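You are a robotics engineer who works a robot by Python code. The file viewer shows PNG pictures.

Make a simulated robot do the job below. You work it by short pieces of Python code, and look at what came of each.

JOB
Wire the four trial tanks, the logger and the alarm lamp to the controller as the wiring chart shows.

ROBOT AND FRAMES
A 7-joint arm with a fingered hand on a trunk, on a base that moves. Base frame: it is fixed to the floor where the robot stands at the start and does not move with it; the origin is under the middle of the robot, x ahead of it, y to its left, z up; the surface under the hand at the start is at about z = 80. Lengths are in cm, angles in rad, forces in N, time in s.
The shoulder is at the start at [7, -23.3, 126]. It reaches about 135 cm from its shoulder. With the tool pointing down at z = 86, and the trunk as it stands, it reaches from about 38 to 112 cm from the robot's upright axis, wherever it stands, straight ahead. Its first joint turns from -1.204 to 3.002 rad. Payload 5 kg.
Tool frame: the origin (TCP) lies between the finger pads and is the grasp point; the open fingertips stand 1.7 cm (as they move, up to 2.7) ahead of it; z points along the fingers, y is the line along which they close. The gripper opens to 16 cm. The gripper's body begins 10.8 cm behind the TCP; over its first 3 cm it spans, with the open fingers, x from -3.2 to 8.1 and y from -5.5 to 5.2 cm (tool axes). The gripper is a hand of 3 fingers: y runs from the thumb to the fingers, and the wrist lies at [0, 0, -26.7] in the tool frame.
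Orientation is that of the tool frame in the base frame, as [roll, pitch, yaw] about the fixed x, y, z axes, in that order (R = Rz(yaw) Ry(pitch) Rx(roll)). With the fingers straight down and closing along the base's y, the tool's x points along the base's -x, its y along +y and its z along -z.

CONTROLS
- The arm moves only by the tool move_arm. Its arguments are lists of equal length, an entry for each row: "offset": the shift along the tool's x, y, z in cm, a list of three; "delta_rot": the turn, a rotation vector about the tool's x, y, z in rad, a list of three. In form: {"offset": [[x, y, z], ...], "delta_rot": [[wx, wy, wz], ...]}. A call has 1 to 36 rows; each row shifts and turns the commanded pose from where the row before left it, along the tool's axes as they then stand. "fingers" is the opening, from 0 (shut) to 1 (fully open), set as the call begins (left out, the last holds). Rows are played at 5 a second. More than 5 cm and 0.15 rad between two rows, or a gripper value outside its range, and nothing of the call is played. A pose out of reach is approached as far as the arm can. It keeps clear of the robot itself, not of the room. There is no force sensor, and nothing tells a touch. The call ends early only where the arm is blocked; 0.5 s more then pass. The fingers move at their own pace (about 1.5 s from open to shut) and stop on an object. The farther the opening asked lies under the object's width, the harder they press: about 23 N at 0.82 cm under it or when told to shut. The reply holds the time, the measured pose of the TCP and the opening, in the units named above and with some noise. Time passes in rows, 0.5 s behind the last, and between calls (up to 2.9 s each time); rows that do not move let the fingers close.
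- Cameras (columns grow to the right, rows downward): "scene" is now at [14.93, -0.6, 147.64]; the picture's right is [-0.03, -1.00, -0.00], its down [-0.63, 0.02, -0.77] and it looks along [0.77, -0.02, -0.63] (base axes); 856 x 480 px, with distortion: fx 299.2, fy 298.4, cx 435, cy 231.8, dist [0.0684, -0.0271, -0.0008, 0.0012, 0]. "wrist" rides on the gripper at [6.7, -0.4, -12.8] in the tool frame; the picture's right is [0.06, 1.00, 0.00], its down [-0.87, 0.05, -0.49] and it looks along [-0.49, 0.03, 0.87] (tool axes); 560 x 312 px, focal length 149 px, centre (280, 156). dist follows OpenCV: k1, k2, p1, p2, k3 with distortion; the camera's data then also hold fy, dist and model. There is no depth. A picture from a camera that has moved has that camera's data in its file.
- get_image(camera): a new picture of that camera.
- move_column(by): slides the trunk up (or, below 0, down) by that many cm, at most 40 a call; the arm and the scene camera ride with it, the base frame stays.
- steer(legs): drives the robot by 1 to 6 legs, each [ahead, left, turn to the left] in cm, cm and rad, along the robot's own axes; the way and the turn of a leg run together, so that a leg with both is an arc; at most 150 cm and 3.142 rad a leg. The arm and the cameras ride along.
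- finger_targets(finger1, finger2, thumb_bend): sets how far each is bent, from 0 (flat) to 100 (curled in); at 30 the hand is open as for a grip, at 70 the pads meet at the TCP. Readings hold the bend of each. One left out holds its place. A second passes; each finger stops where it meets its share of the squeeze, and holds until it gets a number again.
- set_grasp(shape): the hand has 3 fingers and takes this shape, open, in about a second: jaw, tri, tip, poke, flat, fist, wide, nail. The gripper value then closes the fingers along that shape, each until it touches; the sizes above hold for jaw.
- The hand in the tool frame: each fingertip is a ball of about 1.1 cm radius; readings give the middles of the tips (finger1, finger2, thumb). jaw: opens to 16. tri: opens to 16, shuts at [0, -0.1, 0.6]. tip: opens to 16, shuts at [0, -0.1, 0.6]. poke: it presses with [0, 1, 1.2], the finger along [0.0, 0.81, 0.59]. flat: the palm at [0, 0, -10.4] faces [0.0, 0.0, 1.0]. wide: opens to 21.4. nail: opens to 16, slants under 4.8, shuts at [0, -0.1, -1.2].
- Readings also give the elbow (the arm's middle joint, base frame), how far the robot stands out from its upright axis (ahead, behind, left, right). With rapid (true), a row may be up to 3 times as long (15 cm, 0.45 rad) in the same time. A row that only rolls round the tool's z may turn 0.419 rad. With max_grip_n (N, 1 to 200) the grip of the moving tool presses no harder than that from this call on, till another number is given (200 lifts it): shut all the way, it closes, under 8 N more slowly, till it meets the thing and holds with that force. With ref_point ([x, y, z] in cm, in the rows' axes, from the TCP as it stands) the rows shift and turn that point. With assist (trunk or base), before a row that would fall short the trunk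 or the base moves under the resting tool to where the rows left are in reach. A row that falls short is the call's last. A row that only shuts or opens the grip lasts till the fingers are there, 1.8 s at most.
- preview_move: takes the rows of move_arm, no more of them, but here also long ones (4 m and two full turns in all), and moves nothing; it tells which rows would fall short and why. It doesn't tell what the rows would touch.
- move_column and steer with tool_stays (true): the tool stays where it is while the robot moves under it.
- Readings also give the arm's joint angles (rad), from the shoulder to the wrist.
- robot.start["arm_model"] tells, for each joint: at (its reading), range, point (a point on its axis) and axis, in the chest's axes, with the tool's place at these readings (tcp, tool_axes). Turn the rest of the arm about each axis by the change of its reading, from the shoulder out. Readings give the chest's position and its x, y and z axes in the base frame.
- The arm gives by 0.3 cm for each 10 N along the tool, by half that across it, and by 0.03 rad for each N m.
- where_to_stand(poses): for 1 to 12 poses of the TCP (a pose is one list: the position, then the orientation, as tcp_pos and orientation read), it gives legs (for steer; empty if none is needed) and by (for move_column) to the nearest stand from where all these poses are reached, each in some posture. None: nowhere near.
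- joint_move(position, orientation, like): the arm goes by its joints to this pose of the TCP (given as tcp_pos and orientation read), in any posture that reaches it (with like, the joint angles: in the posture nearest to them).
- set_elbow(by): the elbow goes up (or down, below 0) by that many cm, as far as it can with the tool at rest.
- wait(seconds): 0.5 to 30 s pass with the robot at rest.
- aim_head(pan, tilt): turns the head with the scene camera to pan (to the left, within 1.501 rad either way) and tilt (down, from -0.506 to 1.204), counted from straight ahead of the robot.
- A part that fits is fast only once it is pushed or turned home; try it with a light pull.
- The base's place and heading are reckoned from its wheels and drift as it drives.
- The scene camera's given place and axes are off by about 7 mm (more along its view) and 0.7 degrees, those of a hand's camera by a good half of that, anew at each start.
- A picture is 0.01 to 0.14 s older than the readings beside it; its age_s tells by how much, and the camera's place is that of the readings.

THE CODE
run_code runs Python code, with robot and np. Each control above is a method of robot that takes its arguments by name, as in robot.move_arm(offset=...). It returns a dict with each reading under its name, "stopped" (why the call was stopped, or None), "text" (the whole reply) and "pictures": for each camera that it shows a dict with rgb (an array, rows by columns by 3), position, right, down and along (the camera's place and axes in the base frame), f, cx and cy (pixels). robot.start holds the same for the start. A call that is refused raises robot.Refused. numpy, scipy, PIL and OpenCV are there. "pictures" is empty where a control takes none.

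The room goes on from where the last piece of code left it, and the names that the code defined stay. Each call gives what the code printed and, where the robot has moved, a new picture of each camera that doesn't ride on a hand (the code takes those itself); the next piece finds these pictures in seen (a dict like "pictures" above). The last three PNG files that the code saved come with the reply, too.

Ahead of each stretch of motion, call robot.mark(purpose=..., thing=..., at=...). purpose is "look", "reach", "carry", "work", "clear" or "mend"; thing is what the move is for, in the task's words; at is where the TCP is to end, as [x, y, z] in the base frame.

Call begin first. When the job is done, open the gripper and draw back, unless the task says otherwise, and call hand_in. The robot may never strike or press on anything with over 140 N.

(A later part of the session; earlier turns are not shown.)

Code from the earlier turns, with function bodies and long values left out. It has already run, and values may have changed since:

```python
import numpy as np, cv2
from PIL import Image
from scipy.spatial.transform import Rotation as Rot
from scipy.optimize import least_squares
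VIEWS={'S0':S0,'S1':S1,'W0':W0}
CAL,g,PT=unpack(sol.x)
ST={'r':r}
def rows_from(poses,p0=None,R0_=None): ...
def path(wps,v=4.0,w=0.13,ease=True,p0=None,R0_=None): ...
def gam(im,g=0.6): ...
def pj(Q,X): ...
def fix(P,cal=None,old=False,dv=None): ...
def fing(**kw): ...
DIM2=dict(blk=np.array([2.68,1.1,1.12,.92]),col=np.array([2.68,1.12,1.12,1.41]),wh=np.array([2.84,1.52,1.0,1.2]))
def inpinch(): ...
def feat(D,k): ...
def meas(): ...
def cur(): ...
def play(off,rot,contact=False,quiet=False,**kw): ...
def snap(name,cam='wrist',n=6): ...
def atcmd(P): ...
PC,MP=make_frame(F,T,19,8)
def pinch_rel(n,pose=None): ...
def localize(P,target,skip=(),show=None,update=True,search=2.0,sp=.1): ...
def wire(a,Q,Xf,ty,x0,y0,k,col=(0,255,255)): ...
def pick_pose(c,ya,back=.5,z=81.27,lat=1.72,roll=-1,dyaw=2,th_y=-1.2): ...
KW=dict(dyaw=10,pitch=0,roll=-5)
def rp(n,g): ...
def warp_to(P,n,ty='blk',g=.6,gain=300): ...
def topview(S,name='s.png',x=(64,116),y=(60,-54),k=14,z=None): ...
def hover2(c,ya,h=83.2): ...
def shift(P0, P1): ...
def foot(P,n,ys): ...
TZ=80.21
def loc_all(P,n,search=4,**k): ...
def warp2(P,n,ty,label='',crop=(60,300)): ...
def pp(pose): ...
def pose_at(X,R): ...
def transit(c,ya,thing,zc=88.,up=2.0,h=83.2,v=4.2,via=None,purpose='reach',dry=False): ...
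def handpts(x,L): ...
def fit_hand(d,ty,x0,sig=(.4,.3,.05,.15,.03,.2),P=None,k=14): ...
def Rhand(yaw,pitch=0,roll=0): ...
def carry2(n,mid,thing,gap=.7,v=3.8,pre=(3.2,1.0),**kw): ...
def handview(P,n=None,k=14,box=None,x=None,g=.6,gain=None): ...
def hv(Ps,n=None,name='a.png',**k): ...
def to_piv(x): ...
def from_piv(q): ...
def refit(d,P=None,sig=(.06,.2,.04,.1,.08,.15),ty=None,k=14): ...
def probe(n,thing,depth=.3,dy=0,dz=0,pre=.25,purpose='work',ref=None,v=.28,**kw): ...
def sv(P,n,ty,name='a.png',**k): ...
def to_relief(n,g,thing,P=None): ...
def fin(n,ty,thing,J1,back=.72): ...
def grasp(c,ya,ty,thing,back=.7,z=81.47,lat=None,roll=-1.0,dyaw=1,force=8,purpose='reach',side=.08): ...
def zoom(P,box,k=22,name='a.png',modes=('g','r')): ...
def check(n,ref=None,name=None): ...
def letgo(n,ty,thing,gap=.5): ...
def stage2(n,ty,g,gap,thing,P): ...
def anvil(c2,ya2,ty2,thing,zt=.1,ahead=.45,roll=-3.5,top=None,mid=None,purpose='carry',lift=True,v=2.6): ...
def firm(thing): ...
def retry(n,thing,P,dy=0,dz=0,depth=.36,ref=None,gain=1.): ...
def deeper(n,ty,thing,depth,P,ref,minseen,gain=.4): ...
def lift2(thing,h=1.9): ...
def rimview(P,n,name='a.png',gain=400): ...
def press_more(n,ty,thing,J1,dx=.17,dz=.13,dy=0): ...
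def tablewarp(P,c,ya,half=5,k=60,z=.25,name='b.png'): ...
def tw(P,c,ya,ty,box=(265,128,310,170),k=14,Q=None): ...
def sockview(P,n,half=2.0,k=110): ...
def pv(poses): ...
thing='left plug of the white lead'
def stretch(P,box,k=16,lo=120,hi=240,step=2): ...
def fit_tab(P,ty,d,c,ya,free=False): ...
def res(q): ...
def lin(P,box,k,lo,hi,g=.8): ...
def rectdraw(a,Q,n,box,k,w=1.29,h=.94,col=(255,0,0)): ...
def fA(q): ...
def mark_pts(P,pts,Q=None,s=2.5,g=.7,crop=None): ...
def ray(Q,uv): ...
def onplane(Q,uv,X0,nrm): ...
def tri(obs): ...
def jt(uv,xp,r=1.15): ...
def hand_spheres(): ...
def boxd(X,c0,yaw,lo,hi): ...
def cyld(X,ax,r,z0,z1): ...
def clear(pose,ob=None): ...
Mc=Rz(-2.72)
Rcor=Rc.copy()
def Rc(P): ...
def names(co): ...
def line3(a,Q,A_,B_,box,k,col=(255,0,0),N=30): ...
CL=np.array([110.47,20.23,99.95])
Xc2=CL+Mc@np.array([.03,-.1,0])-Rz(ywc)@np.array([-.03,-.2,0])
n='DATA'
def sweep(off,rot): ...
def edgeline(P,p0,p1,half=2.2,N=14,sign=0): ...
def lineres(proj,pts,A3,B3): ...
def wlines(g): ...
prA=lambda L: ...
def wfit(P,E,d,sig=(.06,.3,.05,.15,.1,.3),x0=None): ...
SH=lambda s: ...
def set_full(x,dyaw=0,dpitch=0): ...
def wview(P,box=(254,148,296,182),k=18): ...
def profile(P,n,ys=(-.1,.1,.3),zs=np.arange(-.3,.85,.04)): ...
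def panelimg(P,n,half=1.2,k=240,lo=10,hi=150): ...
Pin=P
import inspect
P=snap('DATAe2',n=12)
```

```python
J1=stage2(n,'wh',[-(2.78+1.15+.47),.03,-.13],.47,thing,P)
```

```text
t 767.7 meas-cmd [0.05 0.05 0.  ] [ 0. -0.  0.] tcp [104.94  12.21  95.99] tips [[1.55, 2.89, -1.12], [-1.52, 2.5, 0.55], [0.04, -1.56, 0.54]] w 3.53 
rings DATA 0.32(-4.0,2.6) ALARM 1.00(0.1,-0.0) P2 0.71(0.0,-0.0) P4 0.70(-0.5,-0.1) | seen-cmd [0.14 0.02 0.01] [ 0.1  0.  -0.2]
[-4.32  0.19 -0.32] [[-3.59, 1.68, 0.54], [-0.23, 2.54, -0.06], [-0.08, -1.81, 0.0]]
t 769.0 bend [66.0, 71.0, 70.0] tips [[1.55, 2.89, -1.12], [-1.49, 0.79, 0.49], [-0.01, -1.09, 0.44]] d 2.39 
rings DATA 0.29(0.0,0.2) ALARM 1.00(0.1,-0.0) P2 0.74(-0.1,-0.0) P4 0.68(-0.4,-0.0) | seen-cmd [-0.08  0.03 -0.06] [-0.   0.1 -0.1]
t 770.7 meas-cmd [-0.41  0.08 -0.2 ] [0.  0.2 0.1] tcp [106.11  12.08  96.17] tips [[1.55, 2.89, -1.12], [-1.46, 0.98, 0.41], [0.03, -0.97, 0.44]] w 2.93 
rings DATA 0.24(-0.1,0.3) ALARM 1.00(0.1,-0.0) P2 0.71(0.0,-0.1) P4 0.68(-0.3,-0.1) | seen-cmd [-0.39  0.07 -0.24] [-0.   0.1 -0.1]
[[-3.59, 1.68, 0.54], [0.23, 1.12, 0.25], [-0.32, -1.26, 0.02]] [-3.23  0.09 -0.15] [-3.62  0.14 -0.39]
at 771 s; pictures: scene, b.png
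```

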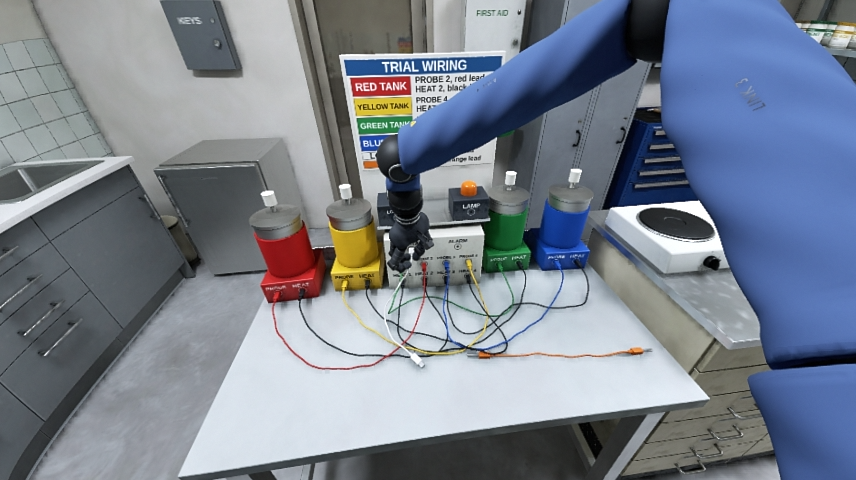

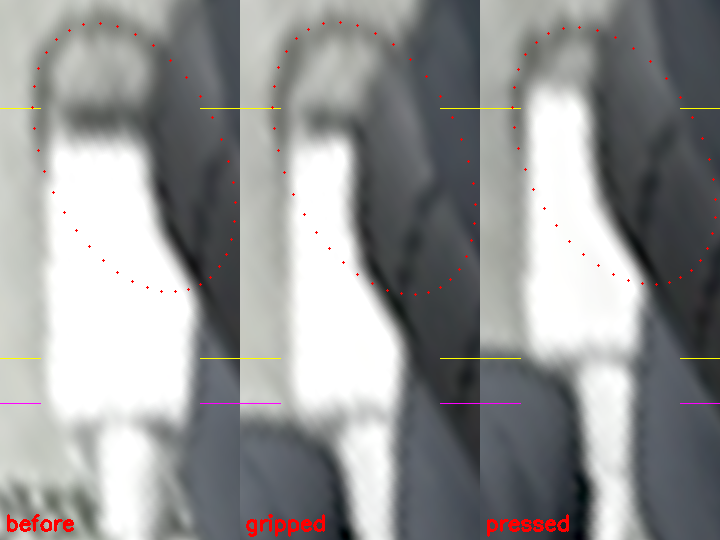

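```python
J3=fin(n,'wh',thing,J1,back=.75)
```

```text
t 771.7 meas-cmd [ 0.15 -0.09 -0.07] [ 0.  -0.1  0.1] tcp [105.36  12.11  96.17] tips [[1.55, 2.89, -1.12], [-1.53, 0.85, 0.43], [0.01, -1.03, 0.57]] w 2.98 
rings DATA 0.25(-0.2,0.1) ALARM 1.00(0.0,-0.0) | seen-cmd [ 0.15 -0.02 -0.08] [ 0.2  0.  -0.1]
t 772.6 bend [66.0, 65.0, 68.0] tips [[1.55, 2.89, -1.12], [-1.54, 2.15, 0.64], [0.0, -1.5, 0.49]] d 3.96 
rings DATA 0.31(-0.2,0.1) ALARM 1.00(0.0,-0.0) | seen-cmd [ 0.14 -0.06 -0.11] [ 0.2  0.  -0.2]
at 773 s; pictures: scene, b.png, s.png
```

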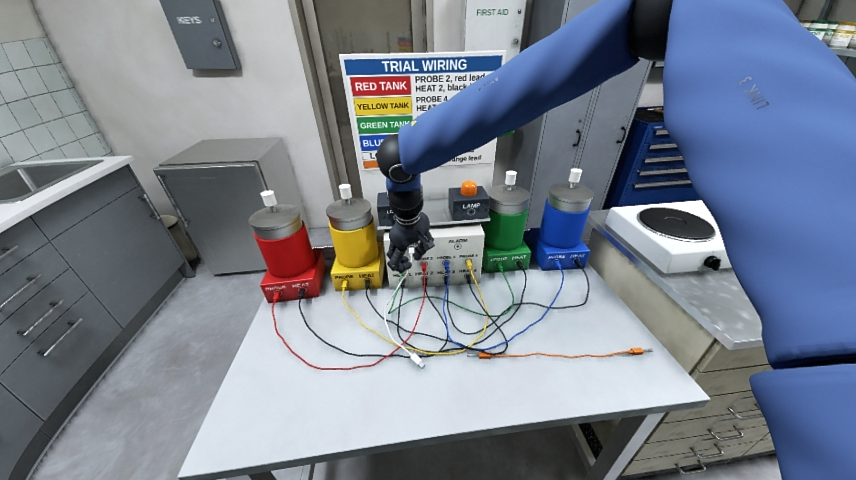

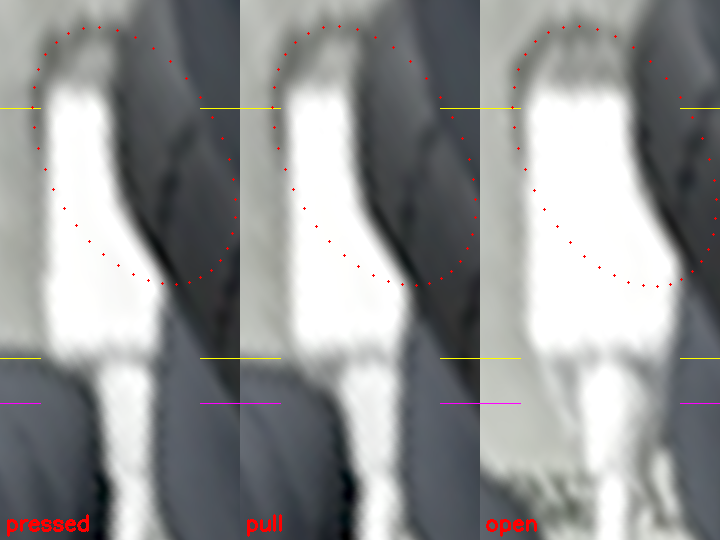

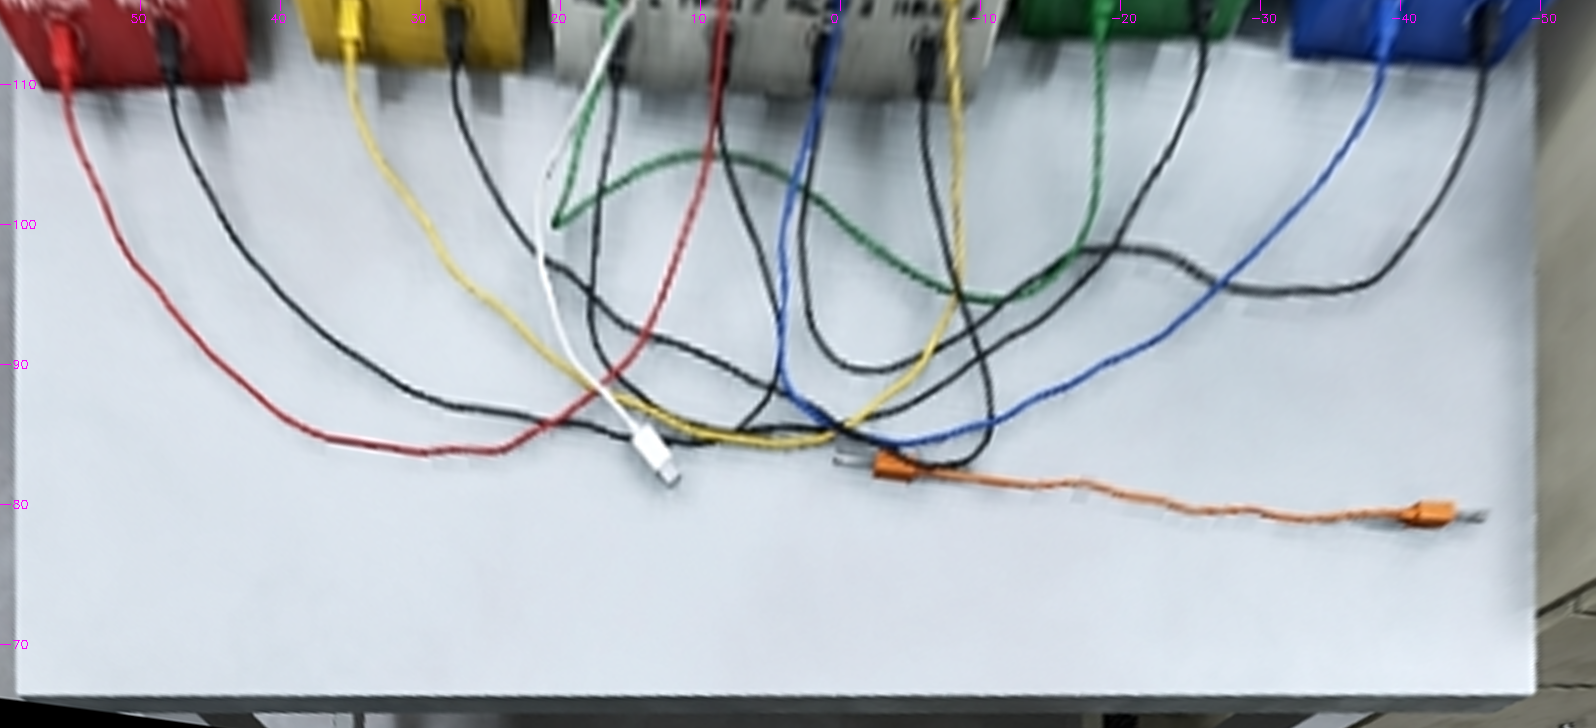

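```python
S=snap('S',cam='scene',n=14); topview(S,x=(76,94),y=(24,2),k=50,z=TZ+.6)
Image.fromarray(cv2.resize(S['rgb'][330:385,385:450],None,fx=14,fy=14,interpolation=cv2.INTER_CUBIC)).save('a.png')
print(ST['r']['text'])
```

```text
clock: 772.6
tcp_pos: [105.51, 12.1, 96.05]
orientation: [-2.922, 0.27, -2.563]
grip_width: 3.35
shape: fingers
bend: [66.0, 65.0, 68.0]
fingertips: [[1.55, 2.89, -1.12], [-1.54, 2.15, 0.64], [0.0, -1.5, 0.49]]
joint angles: [2.101, 0.265, -2.239, 1.827, -0.972, 0.021, 0.956]
elbow: [77.83, -19.96, 151.9]
trunk travel left (down, up): [-65.0, 29.0]
robot x, y, heading: [22.12, 14.81, 0.006]
stands out: [86.5, 28.0, 28.0, 44.4]
chest position: [22.79, 14.77, 126.04]
chest axes: [[1.0, 0.0035, -0.0049], [-0.0035, 1.0, 0.0024], [0.005, -0.0024, 1.0]]
head pan, tilt: [-0.129, 0.559]
at 773 s; pictures: s.png, a.png
```

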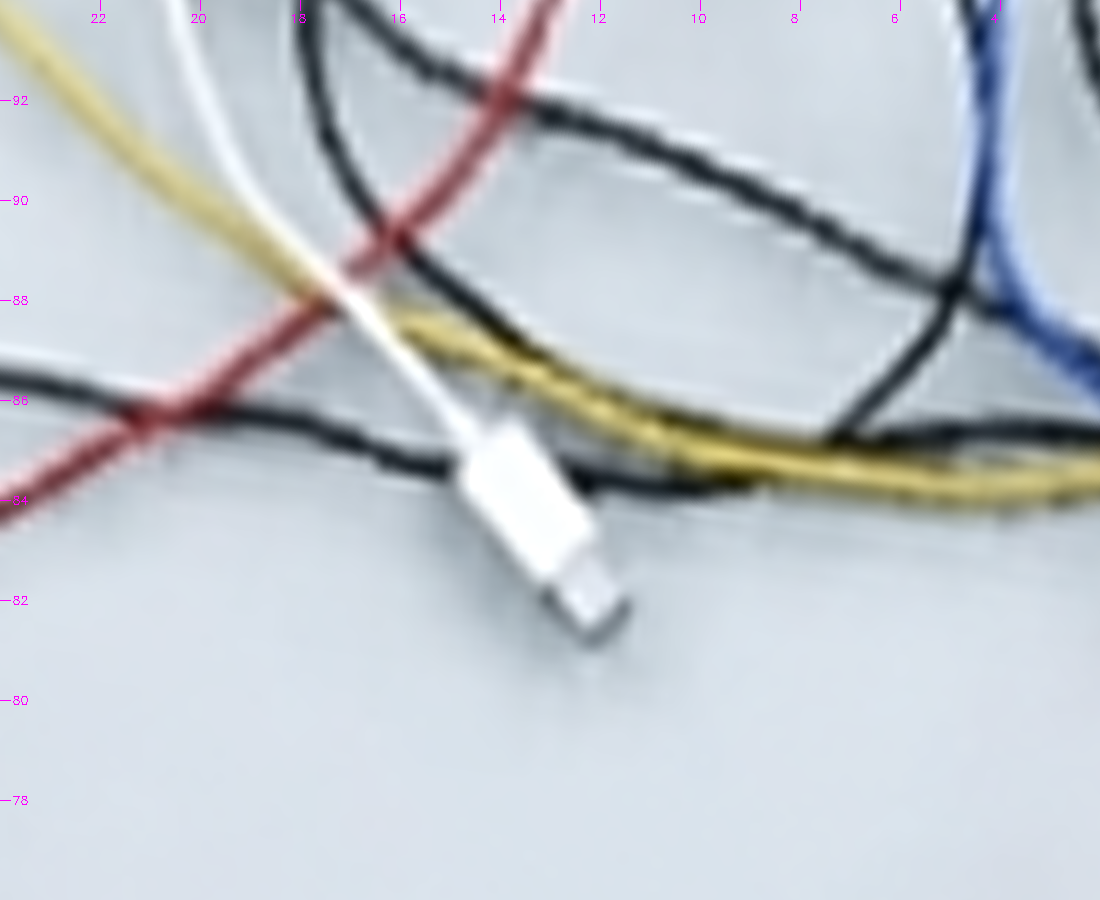

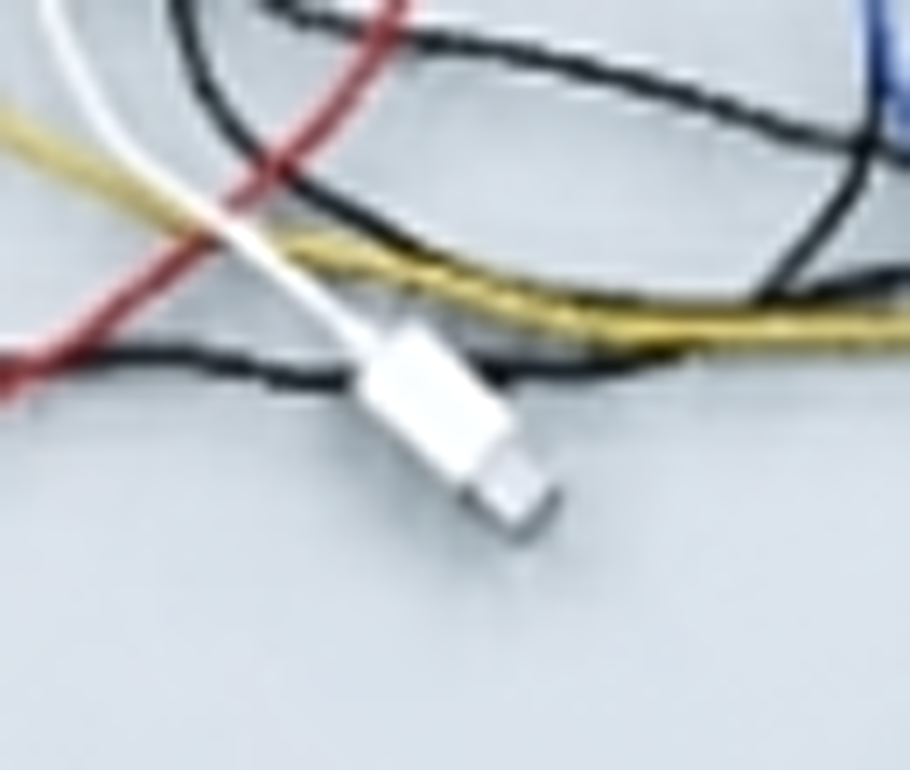

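```python
def transit3(c,ya,thing,via,up=2.2,h=83.4,v=4.2,purpose='reach',dry=False):
    tg=hover2(c,ya,h); p,R=cur(); X0=pp((p,R))
    w=[pose_at(X0+[-.15,0,up],R)+(1.6,)]+[pose_at(X,Rhand(y,0,-3)) for X,y in via]+[tg+(2.6,)]
    off,rot=path(w,v=v,w=.135); pv=robot.preview_move(offset=off[:36],delta_rot=rot[:36])['text']; print(len(off),'rows')
    if 'every row is in reach' not in pv or dry: print(pv); return False
    robot.mark(purpose=purpose,thing=thing,at=tg[0].round(1).tolist()); play(off,rot); return True
thing='right plug of the white lead'; thing='second plug of the white lead'
c=np.array([83.6,13.3,TZ+.5]); ya=214.
via=[([101.5,12.6,99.5],35),([95,13,97],90),([89,13.6,92],145),([85,14,87],196)]
ok=transit3(c,ya,thing,via,dry=True)
```

```text
30 rows
every row is in reach
fingertips at the last pose, as now bent (base frame): [[87.4, 14.6, 83.7], [84.9, 12.2, 83.1], [82.6, 15.3, 83.4]]
at 773 s; pictures: scene
```

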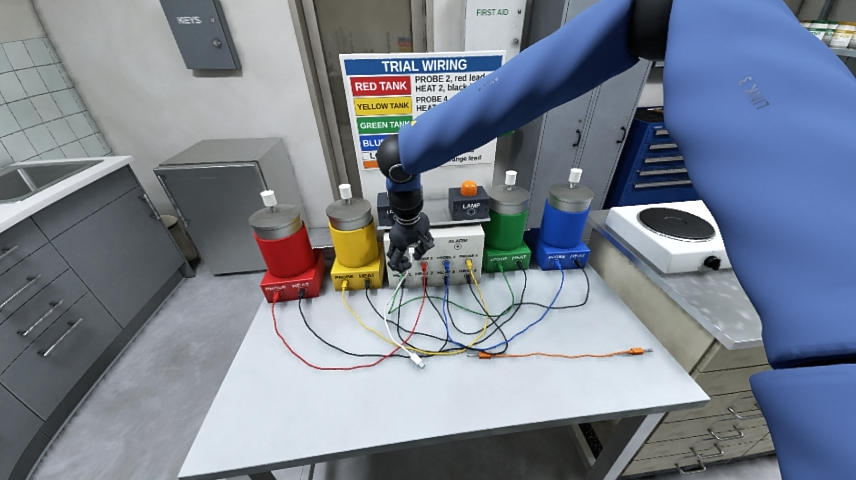

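```python
robot.mark(purpose='clear',thing='first plug of the white lead',at=(cur()[0]+[0,0,2.2]).round(1).tolist())
fing(finger2=63,thumb_bend=69.5)
ok=transit3(c,ya,thing,via)
P=snap('T',n=10); tablewarp(P,c,ya,half=5,k=80,z=.6)
Image.fromarray(np.hstack([lin(P,(252,116,312,168),14,60,250,1.2)])).save('a.png'); print(inpinch())
```

```text
t 773.5 bend [66.0, 63.0, 69.0] tips [[1.55, 2.89, -1.12], [-1.47, 2.54, 0.6], [-0.01, -1.34, 0.58]] d 4.15 
30 rows
t 780.0 meas-cmd [-0.23 -0.18 -0.02] [-0.5  0.2  0.5] tcp [83.97 14.59 83.62] tips [[1.55, 2.89, -1.12], [-1.47, 2.54, 0.6], [-0.01, -1.34, 0.58]] w 3.34 
[[-3.59  1.68  0.54]
 [-0.28  2.55 -0.12]
 [-0.1  -1.59 -0.05]]
at 780 s; pictures: scene, b.png, a.png
```

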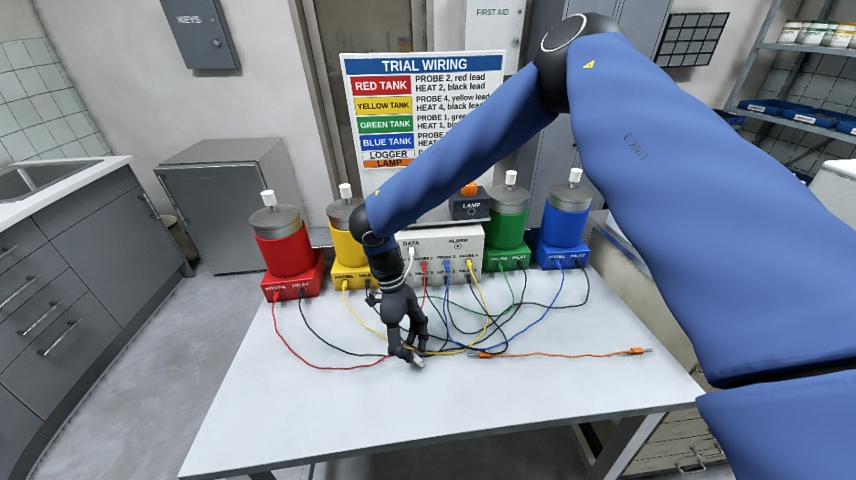

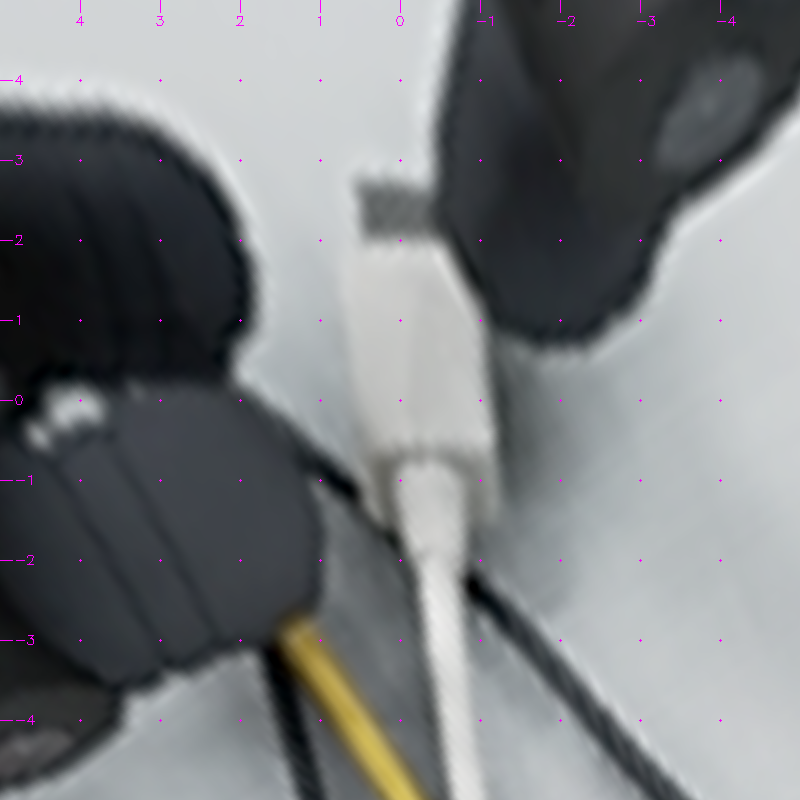

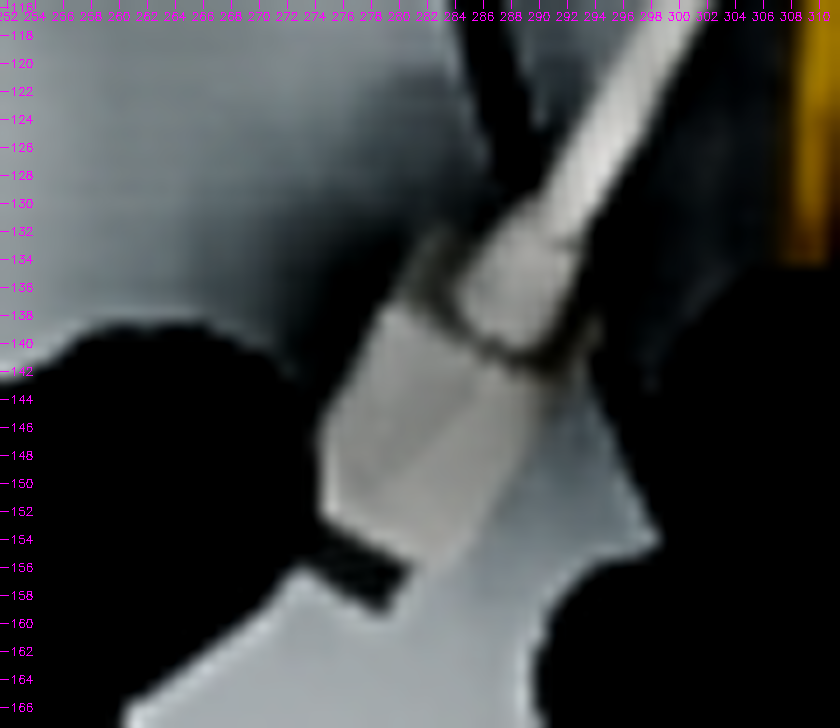

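```python
Qw=fix(atcmd(P)); Qs=fix(S); D=np.array(DIM2['wh'])
dw={(-1,-1,1):(279.0,137.0),(-1,1,1):(291.0,143.2),(-1,-1,-1):(282.7,131.3),(-1,1,-1):(294.5,138.0),(1,1,1):(284.0,157.0),('p',2.55,.53,.4):(279.3,159.6)}
sp_=lambda x,y:(385+x/14-.5,330+y/14-.5)
ds={(-1,-1,1):sp_(358,380),(-1,1,1):sp_(412,326),(1,1,1):sp_(515,425),(1,-1,1):sp_(462,482),('p',2.55,.53,.4):sp_(555,485),('p',2.55,-.53,.4):sp_(512,530)}
def W6(q,L): return q[:3]+np.array(L,float)@Rot.from_euler('ZYX',[q[3],-q[4],q[5]],degrees=True).as_matrix().T
def f(q):
    r=[((pj(Qw,W6(q,[feat(D,k) for k in dw]))-np.array(list(dw.values())))/.4).ravel(),
       ((pj(Qs,W6(q,[feat(D,k) for k in ds])+np.r_[q[6:8],0])-np.array(list(ds.values())))/.5).ravel(),q[6:8]/.2,[(W6(q,[[2.55,0,-.4],[1.39,0,-.5]])[:,2].min()-TZ)/.05],[q[5]/6]]
    return np.concatenate(r)
s=least_squares(f,[83.6,13.3,80.95,214,-8,0,0,0]); q=s.x; print(q.round(2),np.sqrt(np.diag(np.linalg.inv(s.jac.T@s.jac))).round(2),s.fun.round(1))
print('rear bottom z',W6(q,[[-1.39,0,-.5]])[0,2]-TZ)
im=wire(lin(P,(262,122,302,166),16,40,240,1.0),Qw,lambda L:W6(q,L),'wh',262,122,16); Image.fromarray(im).save('a.png')
```

```text
[ 83.44  13.57  80.97 222.88  -8.3    8.31   0.15  -0.06] [0.05 0.06 0.07 0.7  1.05 1.67 0.09 0.07] [ 0.2  0.1  1.5  1.5 -0.6 -0.4  0.1 -0.8 -1.3 -0.8  0.1  0.4 -1.5  1.  -0.9 -0.6  0.6 -0.2 -0.1  1.3  0.7 -0.7  1.  -0.3  0.7 -0.3 -0.1  1.4]
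rear bottom z 0.46833751568091486
at 780 s; pictures: a.png
```

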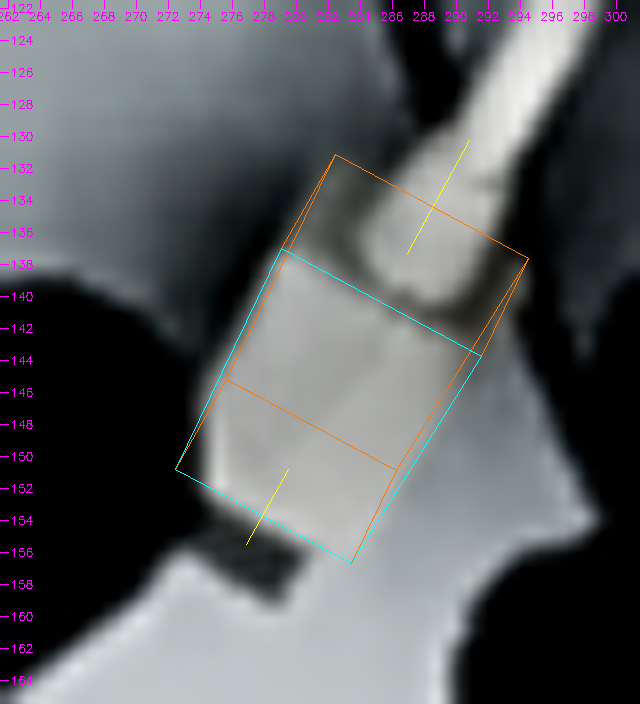

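```python
c=np.array([83.45,13.55,TZ+.5]); ya=220.5
tg=pick_pose(c,ya,th_y=-1.38,back=.68,z=81.41,lat=1.96,roll=0,dyaw=1); off,rot=path([tg],v=.9,w=.08); print(robot.preview_move(offset=off,delta_rot=rot)['text'])
A,B,x=grasp(c,ya,'wh',thing,back=.68,z=81.41,roll=0)
Image.fromarray(np.hstack([lin(p_,(254,134,298,180),15,20,240,.9) for p_ in (A,B)])).save('b.png')
```

```text
every row is in reach
fingertips at the last pose, as now bent (base frame): [[87.5, 15.3, 81.9], [85.5, 12.5, 81.2], [82.7, 15.5, 81.4]]
t 781.4 meas-cmd [0.17 0.01 0.09] [ 0.   0.  -0.3] tcp [84.03 14.97 81.71] tips [[1.55, 2.89, -1.12], [-1.47, 2.54, 0.6], [-0.01, -1.34, 0.58]] w 3.34 
tips z [82.011 81.345 81.425]
t 782.7 bend [66.0, 67.0, 70.0] tips [[1.55, 2.89, -1.12], [-1.46, 1.72, 0.43], [-0.01, -1.34, 0.58]] d 3.39 
hand z [81.71 81.79 81.79] plug z in pinch -0.73 [[-3.59, 1.68, 0.54], [-0.03, 1.8, 0.14], [-0.1, -1.59, -0.05]]
edges 29/85 rms 0.24 in hand [ 0.92  0.06 -0.72] [-7.8  0.5 14.5] sd [0.05 0.06 0.03] [1.7 1.2 3.4]
tip in pinch [ 3.43 -0.28 -0.7 ]
at 783 s; pictures: scene, a.png, b.png
```

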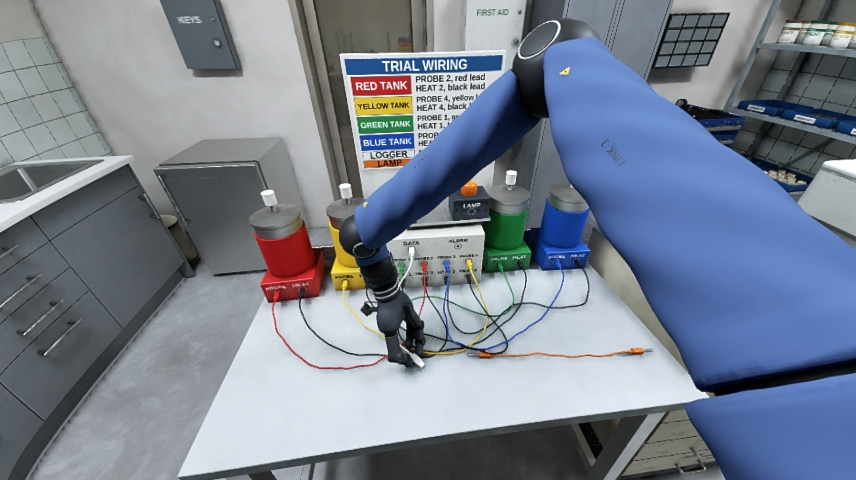

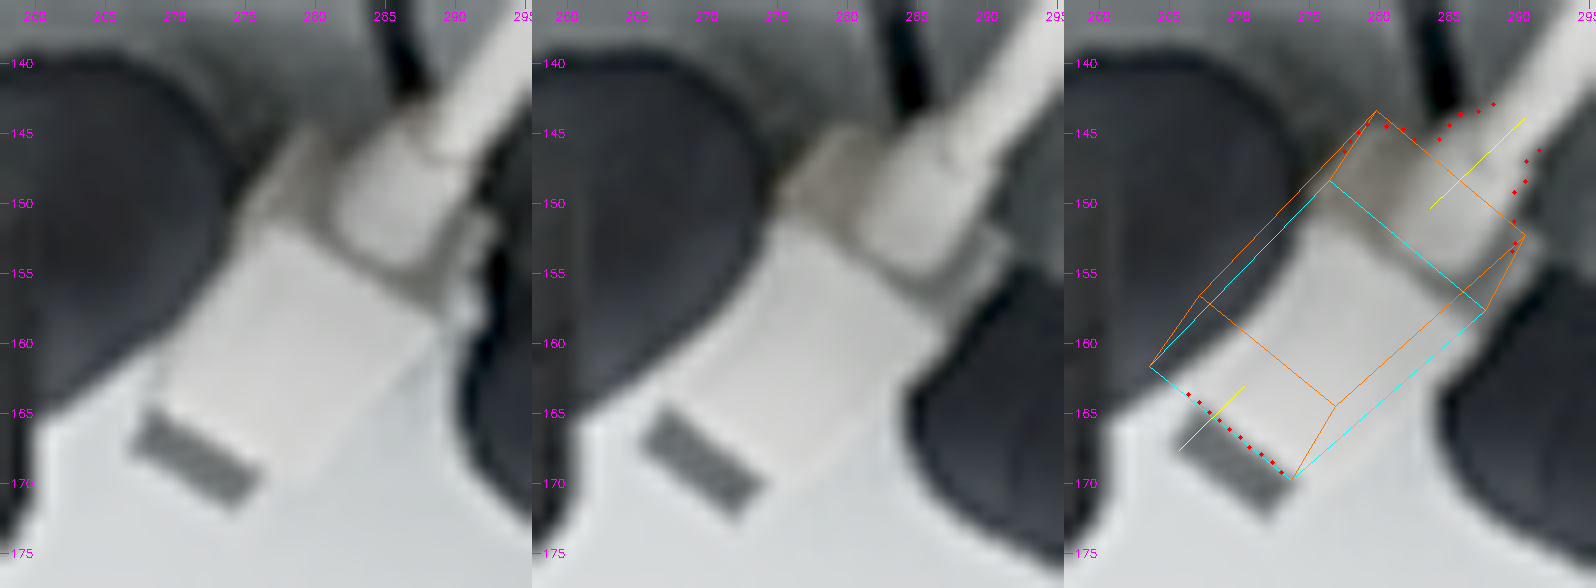

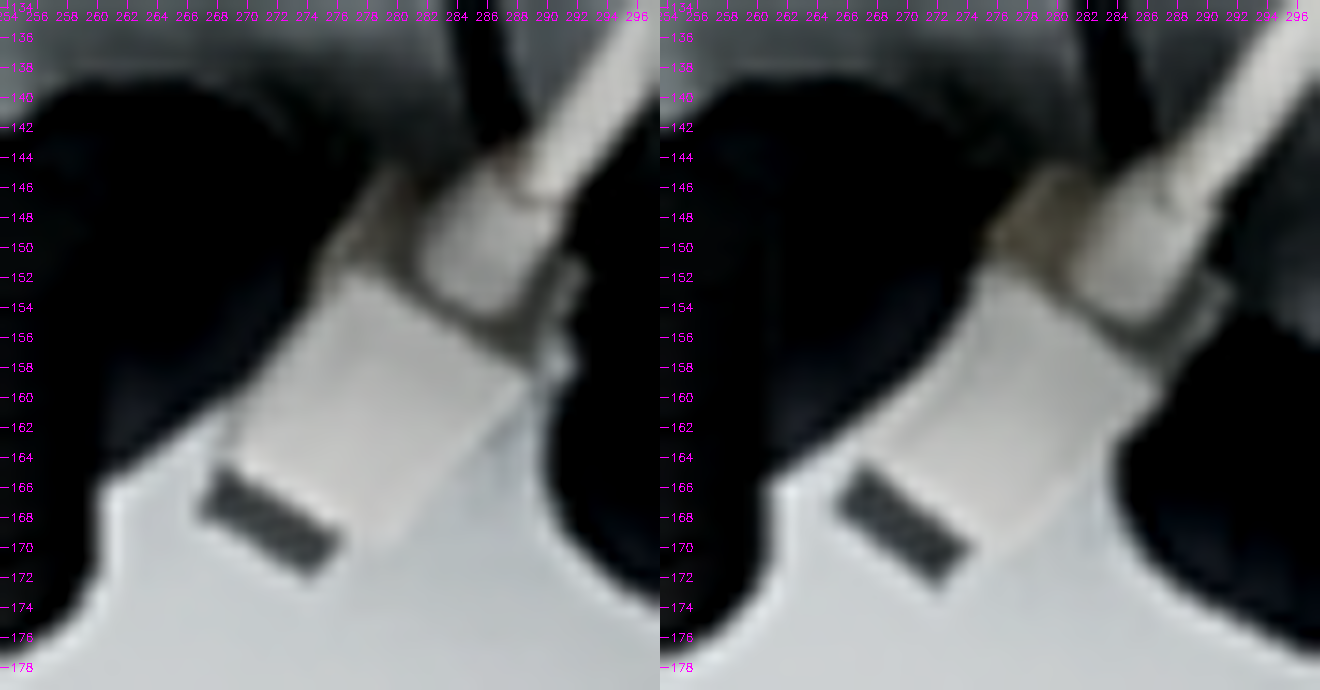

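```python
d={(-1,-1,1):(275.2,151.2),(-1,1,1):(287.0,159.2),(-1,-1,-1):(279.5,144.2),(-1,1,-1):(291.8,152.8),(1,1,1):(276.2,170.7),('p',2.55,-.53,.4):(265.0,167.2),('p',2.55,.53,.4):(272.0,172.7)}
x=fit_hand(d,'wh',[.7,.1,-.45,0,-.14,.1],sig=(.4,.3,.1,.15,.06,.2),P=B,k=16); Image.fromarray(B['fitim']).save('a.png')
Wp=lambda L:cur()[0]+handpts(x,L)@cur()[1].T
print(Wp([[2.55,0,-.4],[-1.39,.76,-.5],[-1.39,-.76,-.5],[0,0,0]])-[0,0,TZ])
for k_ in ['Rcor','Xc2','Mc','CL']: print(k_,globals()[k_])
print([k for k in VIEWS][-40:])
```

```text
in hand [ 0.64  0.16 -0.42] [ 0.3 -7.5 15.6] sd [0.09 0.03 0.09] [0.6 0.7 1.5] res [-0.1 -0.6  0.4  0.3  0.   0.3 -0.6  0.3  0.5 -0.3 -0.2  0.2 -0.1 -0.2]
[[81.523 11.883  0.045]
 [84.931 13.911  0.666]
 [83.995 15.038  0.262]
 [83.299 13.614  0.76 ]]
Rcor [[-0.899  0.373  0.231]
 [ 0.321  0.918 -0.234]
 [-0.299 -0.136 -0.944]]
Xc2 [110.656  20.251  99.95 ]
Mc [[ 0.999  0.047  0.   ]
 [-0.047  0.999 -0.   ]
 [-0.     0.     1.   ]]
CL [110.47  20.23  99.95]
['P2c', 'P2e', 'P2j', 'P2p0', 'P2p1', 'P2p2', 'P2p3', 'T', 'W', 'r0', 'YPa', 'YPb', 'YPc', 'YPe', 'YPj', 'YPp0', 'YPp1', 'YPp2', 'YPp3', 'g00', 'RPa', 'RPb', 'RPc', 'RPe', 'RPj', 'RPp0', 'RPp1', 'RPp2', 'RPp3', 'DATAa', 'DATAb', 'DATAc', 'cH', 'DATAe', 'DATAe2', 'DATAj', 'DATAp0', 'DATAp1', 'DATAp2', 'DATAp3']
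at 783 s; pictures: a.png
```

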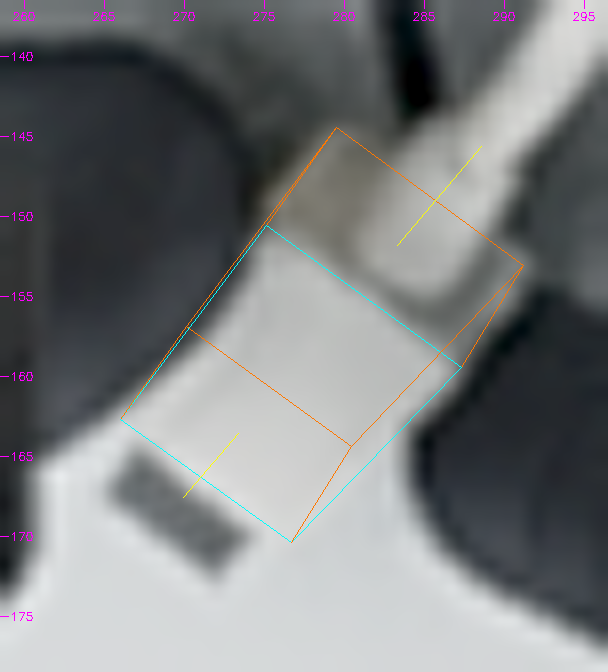

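```python
set_full(x); t=inpinch(); midt=(t[1]+t[2])/2*[1,1,0]
Xh=Xc2-(Rcor@MP)@midt+[0,0,2.5]; print(Xh)
p0,R0=cur(); X0=pp((p0,R0)); bk=-(R0@MP)[:,0]*[1,1,0]
mid=[pose_at([85.2,17,88],Rhand(192)),pose_at([88,21.5,94],Rhand(138)),pose_at([94,24.5,99.5],Rhand(82)),pose_at([101,24.5,103],Rhand(26)),pose_at([107.3,22.6,103.6],Rhand(-26)),pose_at(Xh,Rcor)+(1.6,)]
pl=(p0+.15*1.9*bk+[0,0,1.9],R0)
off,rot=path([pl]+mid,v=3.8,w=.135); print(len(off)); print(sweep(off,rot))
o2,r2=path([pl]+mid,v=8,w=.3) if False else rows_from([pl]+[m[:2] for m in mid]); print(robot.preview_move(offset=o2,delta_rot=r2)['text'])
print(clear(pose_at(Xh-[0,0,2.1],Rcor)))
```

```text
tip in pinch [ 3.16  0.18 -0.75]
[110.63   20.131 102.451]
37
[(9.0, 27.9), (9.0, 28.0), (9.0, 28.0), (9.0, 28.0), (9.0, 27.9), (9.0, 27.8), (9.0, 27.5), (9.0, 27.2), (9.0, 26.7), (9.0, 26.2), (9.0, 25.6), (9.0, 24.9), (9.0, 24.1), (9.0, 23.2), (9.0, 22.2), (9.0, 21.2), (9.0, 20.1), (9.0, 19.0), (9.0, 17.9), (9.0, 16.7), (9.0, 15.5), (9.0, 14.3), (9.0, 13.1), (9.0, 11.9), (9.0, 10.8), (9.0, 9.7), (9.0, 8.7), (9.0, 7.7), (9.0, 6.7), (9.0, 5.7), (9.0, 4.8), (9.0, 3.9), (9.0, 3.2), (9.0, 2.6), (9.0, 1.9), (1.5, 0.8), (0.7, 0.3)]
every row is in reach
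fingertips at the last pose, as now bent (base frame): [[109.3, 23.8, 103.0], [111.9, 21.4, 102.7], [109.4, 18.9, 102.5]]
{'ctrl': (np.float64(0.16), 'th0'), 'shelf': (np.float64(0.83), 'f20'), 'logger': (np.float64(1.6), 'f20'), 'ytank': (np.float64(1.05), 'f22')}
at 783 s; pictures: scene
```

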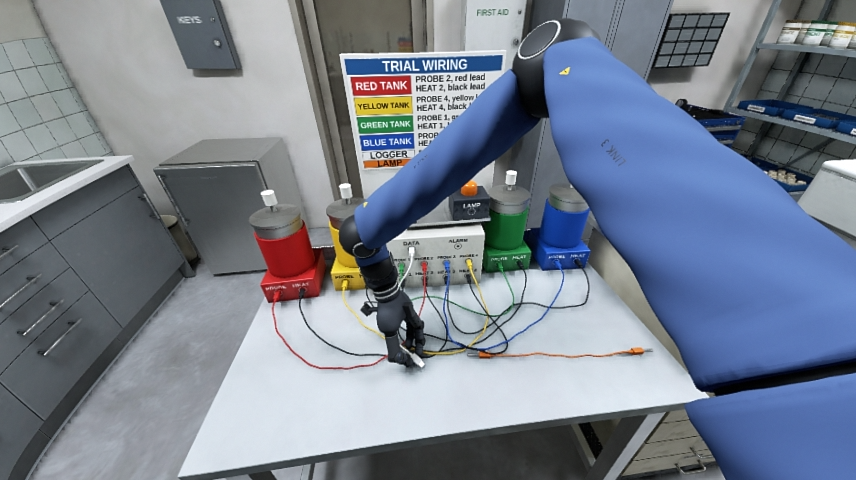

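```python
ac=(Rcor@MP)[:,0]
Xh=Xc2-(Rcor@MP)@midt+[0,0,1.95]-.5*ac
mid=[pose_at([85.2,17,88],Rhand(192)),pose_at([88,21.5,94],Rhand(138)),pose_at([94,24.5,99.5],Rhand(82)),pose_at([101,24.5,102.6],Rhand(26)),pose_at([107,22.8,102.8],Rhand(-27)),pose_at(Xh,Rcor)+(1.6,)]
C,ok=lift2(thing)
if ok:
    off,rot=path(mid,v=3.8,w=.135); print(len(off),sweep(off,rot)[-6:])
    robot.mark(purpose='carry',thing=thing+', seating it in the grip on the way',at=mid[-1][0].round(1).tolist()); play(off,rot)
    P=snap('cH2',n=10); shift(B,P); print(inpinch())
    Image.fromarray(mark_pts(P,{'CL':CL,'X':Xc2,'LOG':PT['LOG']})).save('a.png')
    Image.fromarray(np.hstack([lin(p_,(254,134,298,180),15,20,240,.9) for p_ in (C,P)])).save('b.png')
else: Image.fromarray(np.hstack([lin(p_,(254,134,298,180),15,20,240,.9) for p_ in (B,C)])).save('b.png')
```

```text
plug shift px [0. 0.] match 0.65
36 [(9.0, 3.8), (9.0, 2.9), (9.0, 2.1), (9.0, 1.5), (1.9, 1.0), (1.1, 0.7)]
t 791.7 meas-cmd [ 0.12  0.06 -0.02] [-0.1 -0.3 -0. ] tcp [109.56  20.84 102.21] tips [[1.55, 2.89, -1.12], [-1.46, 1.72, 0.43], [0.07, -1.44, 0.59]] w 3.32 
plug shift px [4.75 2.5 ] match 0.64
[[-3.59  1.68  0.54]
 [-0.03  1.8   0.14]
 [-0.13 -1.71 -0.07]]
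at 792 s; pictures: scene, a.png, b.png
```

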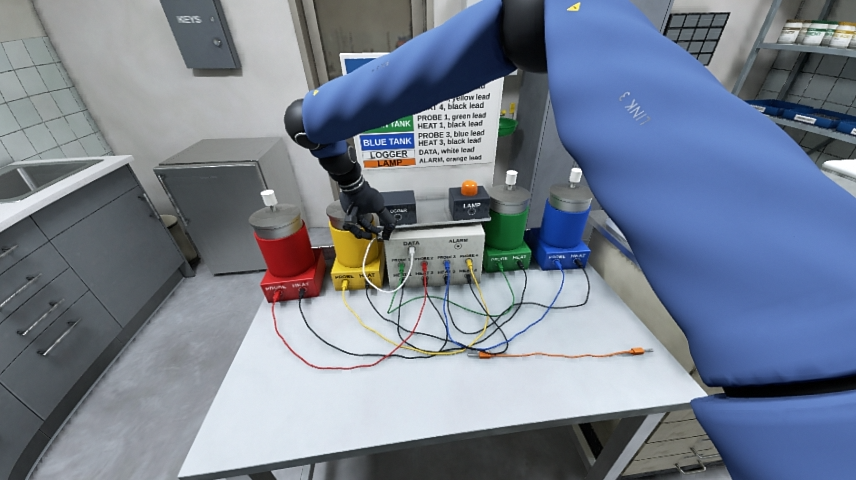

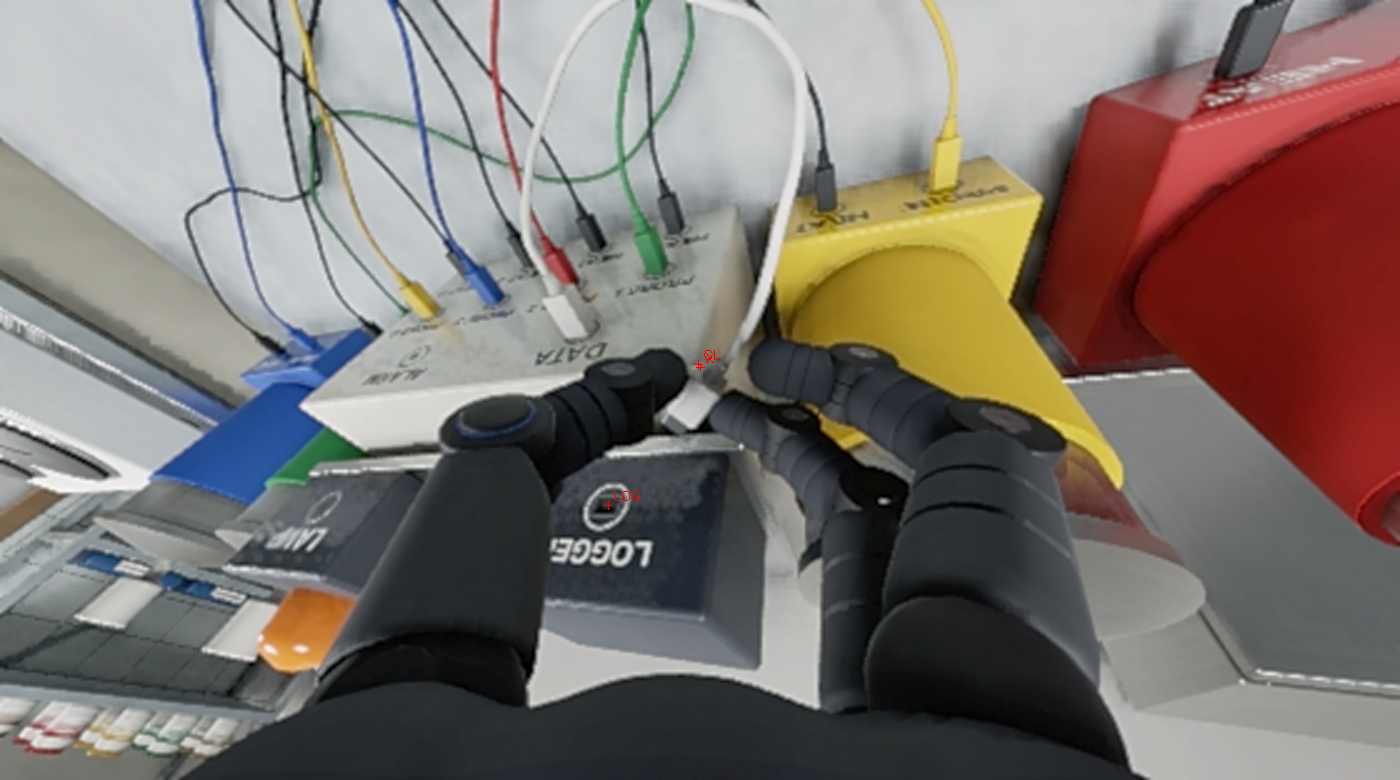

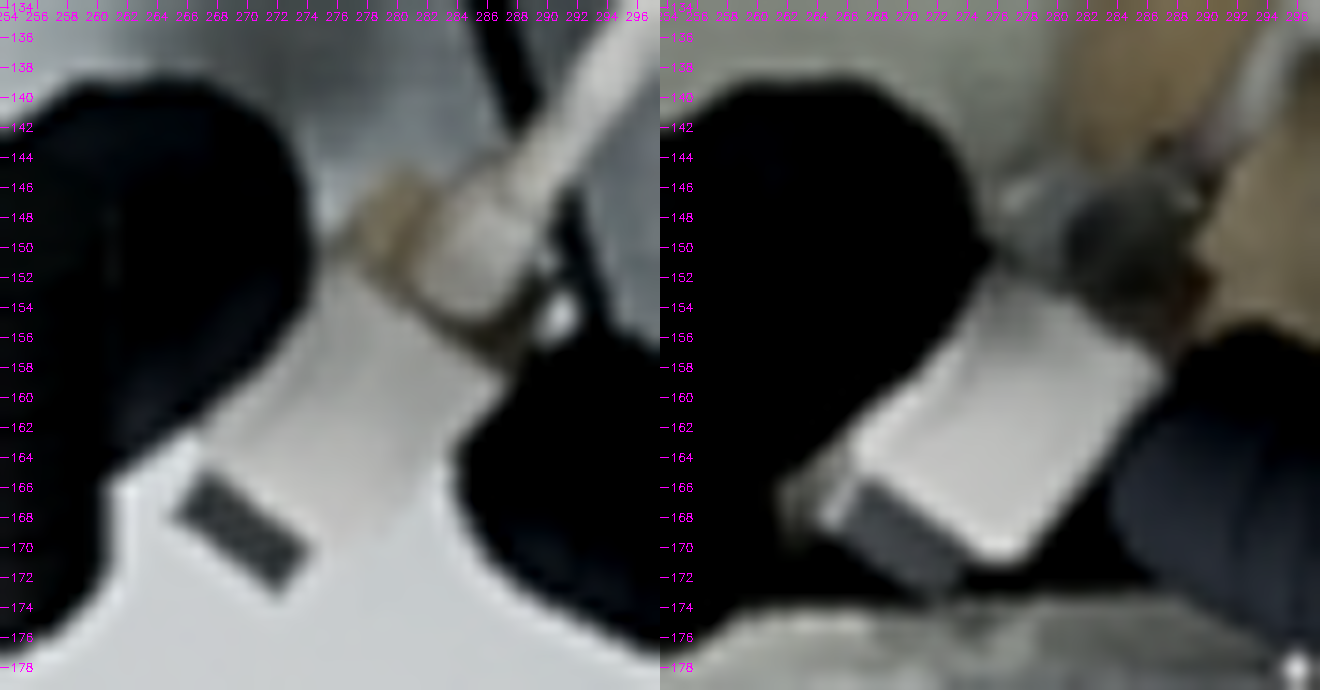

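```python
P=snap('cH2',n=14); loc_all(P,'DATA',update=False,search=3)
print('pinch cmd',pp(cur()).round(2),'seen',pp(P['true']).round(2),'meas',np.mean([pp(meas()) for _ in range(4)],0).round(2))
im=mark_pts(P,{'CL':CL,'b':CL-[0,0,8],'r':CL+Mc@[0,-6,0],'r2':CL+Mc@[0,-20,0],'k':CL+Mc@[2.5,0,0],'LOG':PT['LOG']},s=6)
Image.fromarray(im[6*95:6*215,6*190:6*330]).save('a.png')
Image.fromarray(np.hstack([lin(P,(254,134,298,180),15,20,240,.9),lin(P,(254,134,298,180),15,10,150,.8)])).save('b.png')
Pc=VIEWS['cH']; print('earlier hover',pp(Pc['cmd']).round(2), pp(Pc['true']).round(2) if 'true' in Pc else None)
for k_ in ['An','An2']: print(k_,pp(VIEWS[k_]['cmd']).round(2),((np.array(VIEWS[k_]['r']['fingertips'])-PC)@MP).round(2).tolist())
```

```text
rings DATA 0.58(0.2,0.2) ALARM 0.62(-0.2,-0.0) LOG 1.00(0.3,-0.8) | seen-cmd [0.07 0.05 0.05] [-0.1 -0.  -0. ]
pinch cmd [110.39  20.54 101.89] seen [110.46  20.59 101.95] meas [110.39  20.54 101.89]
earlier hover [110.73  19.61 101.85] [110.84  19.67 101.88]
An [110.84  20.08 100.31] [[-3.55, 1.75, 0.53], [0.07, 1.46, 0.3], [-0.02, -1.99, 0.17]]
An2 [110.89  20.05 100.31] [[-3.55, 1.75, 0.53], [0.27, 1.35, 0.09], [-0.02, -1.84, 0.05]]
at 792 s; pictures: a.png, b.png
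```

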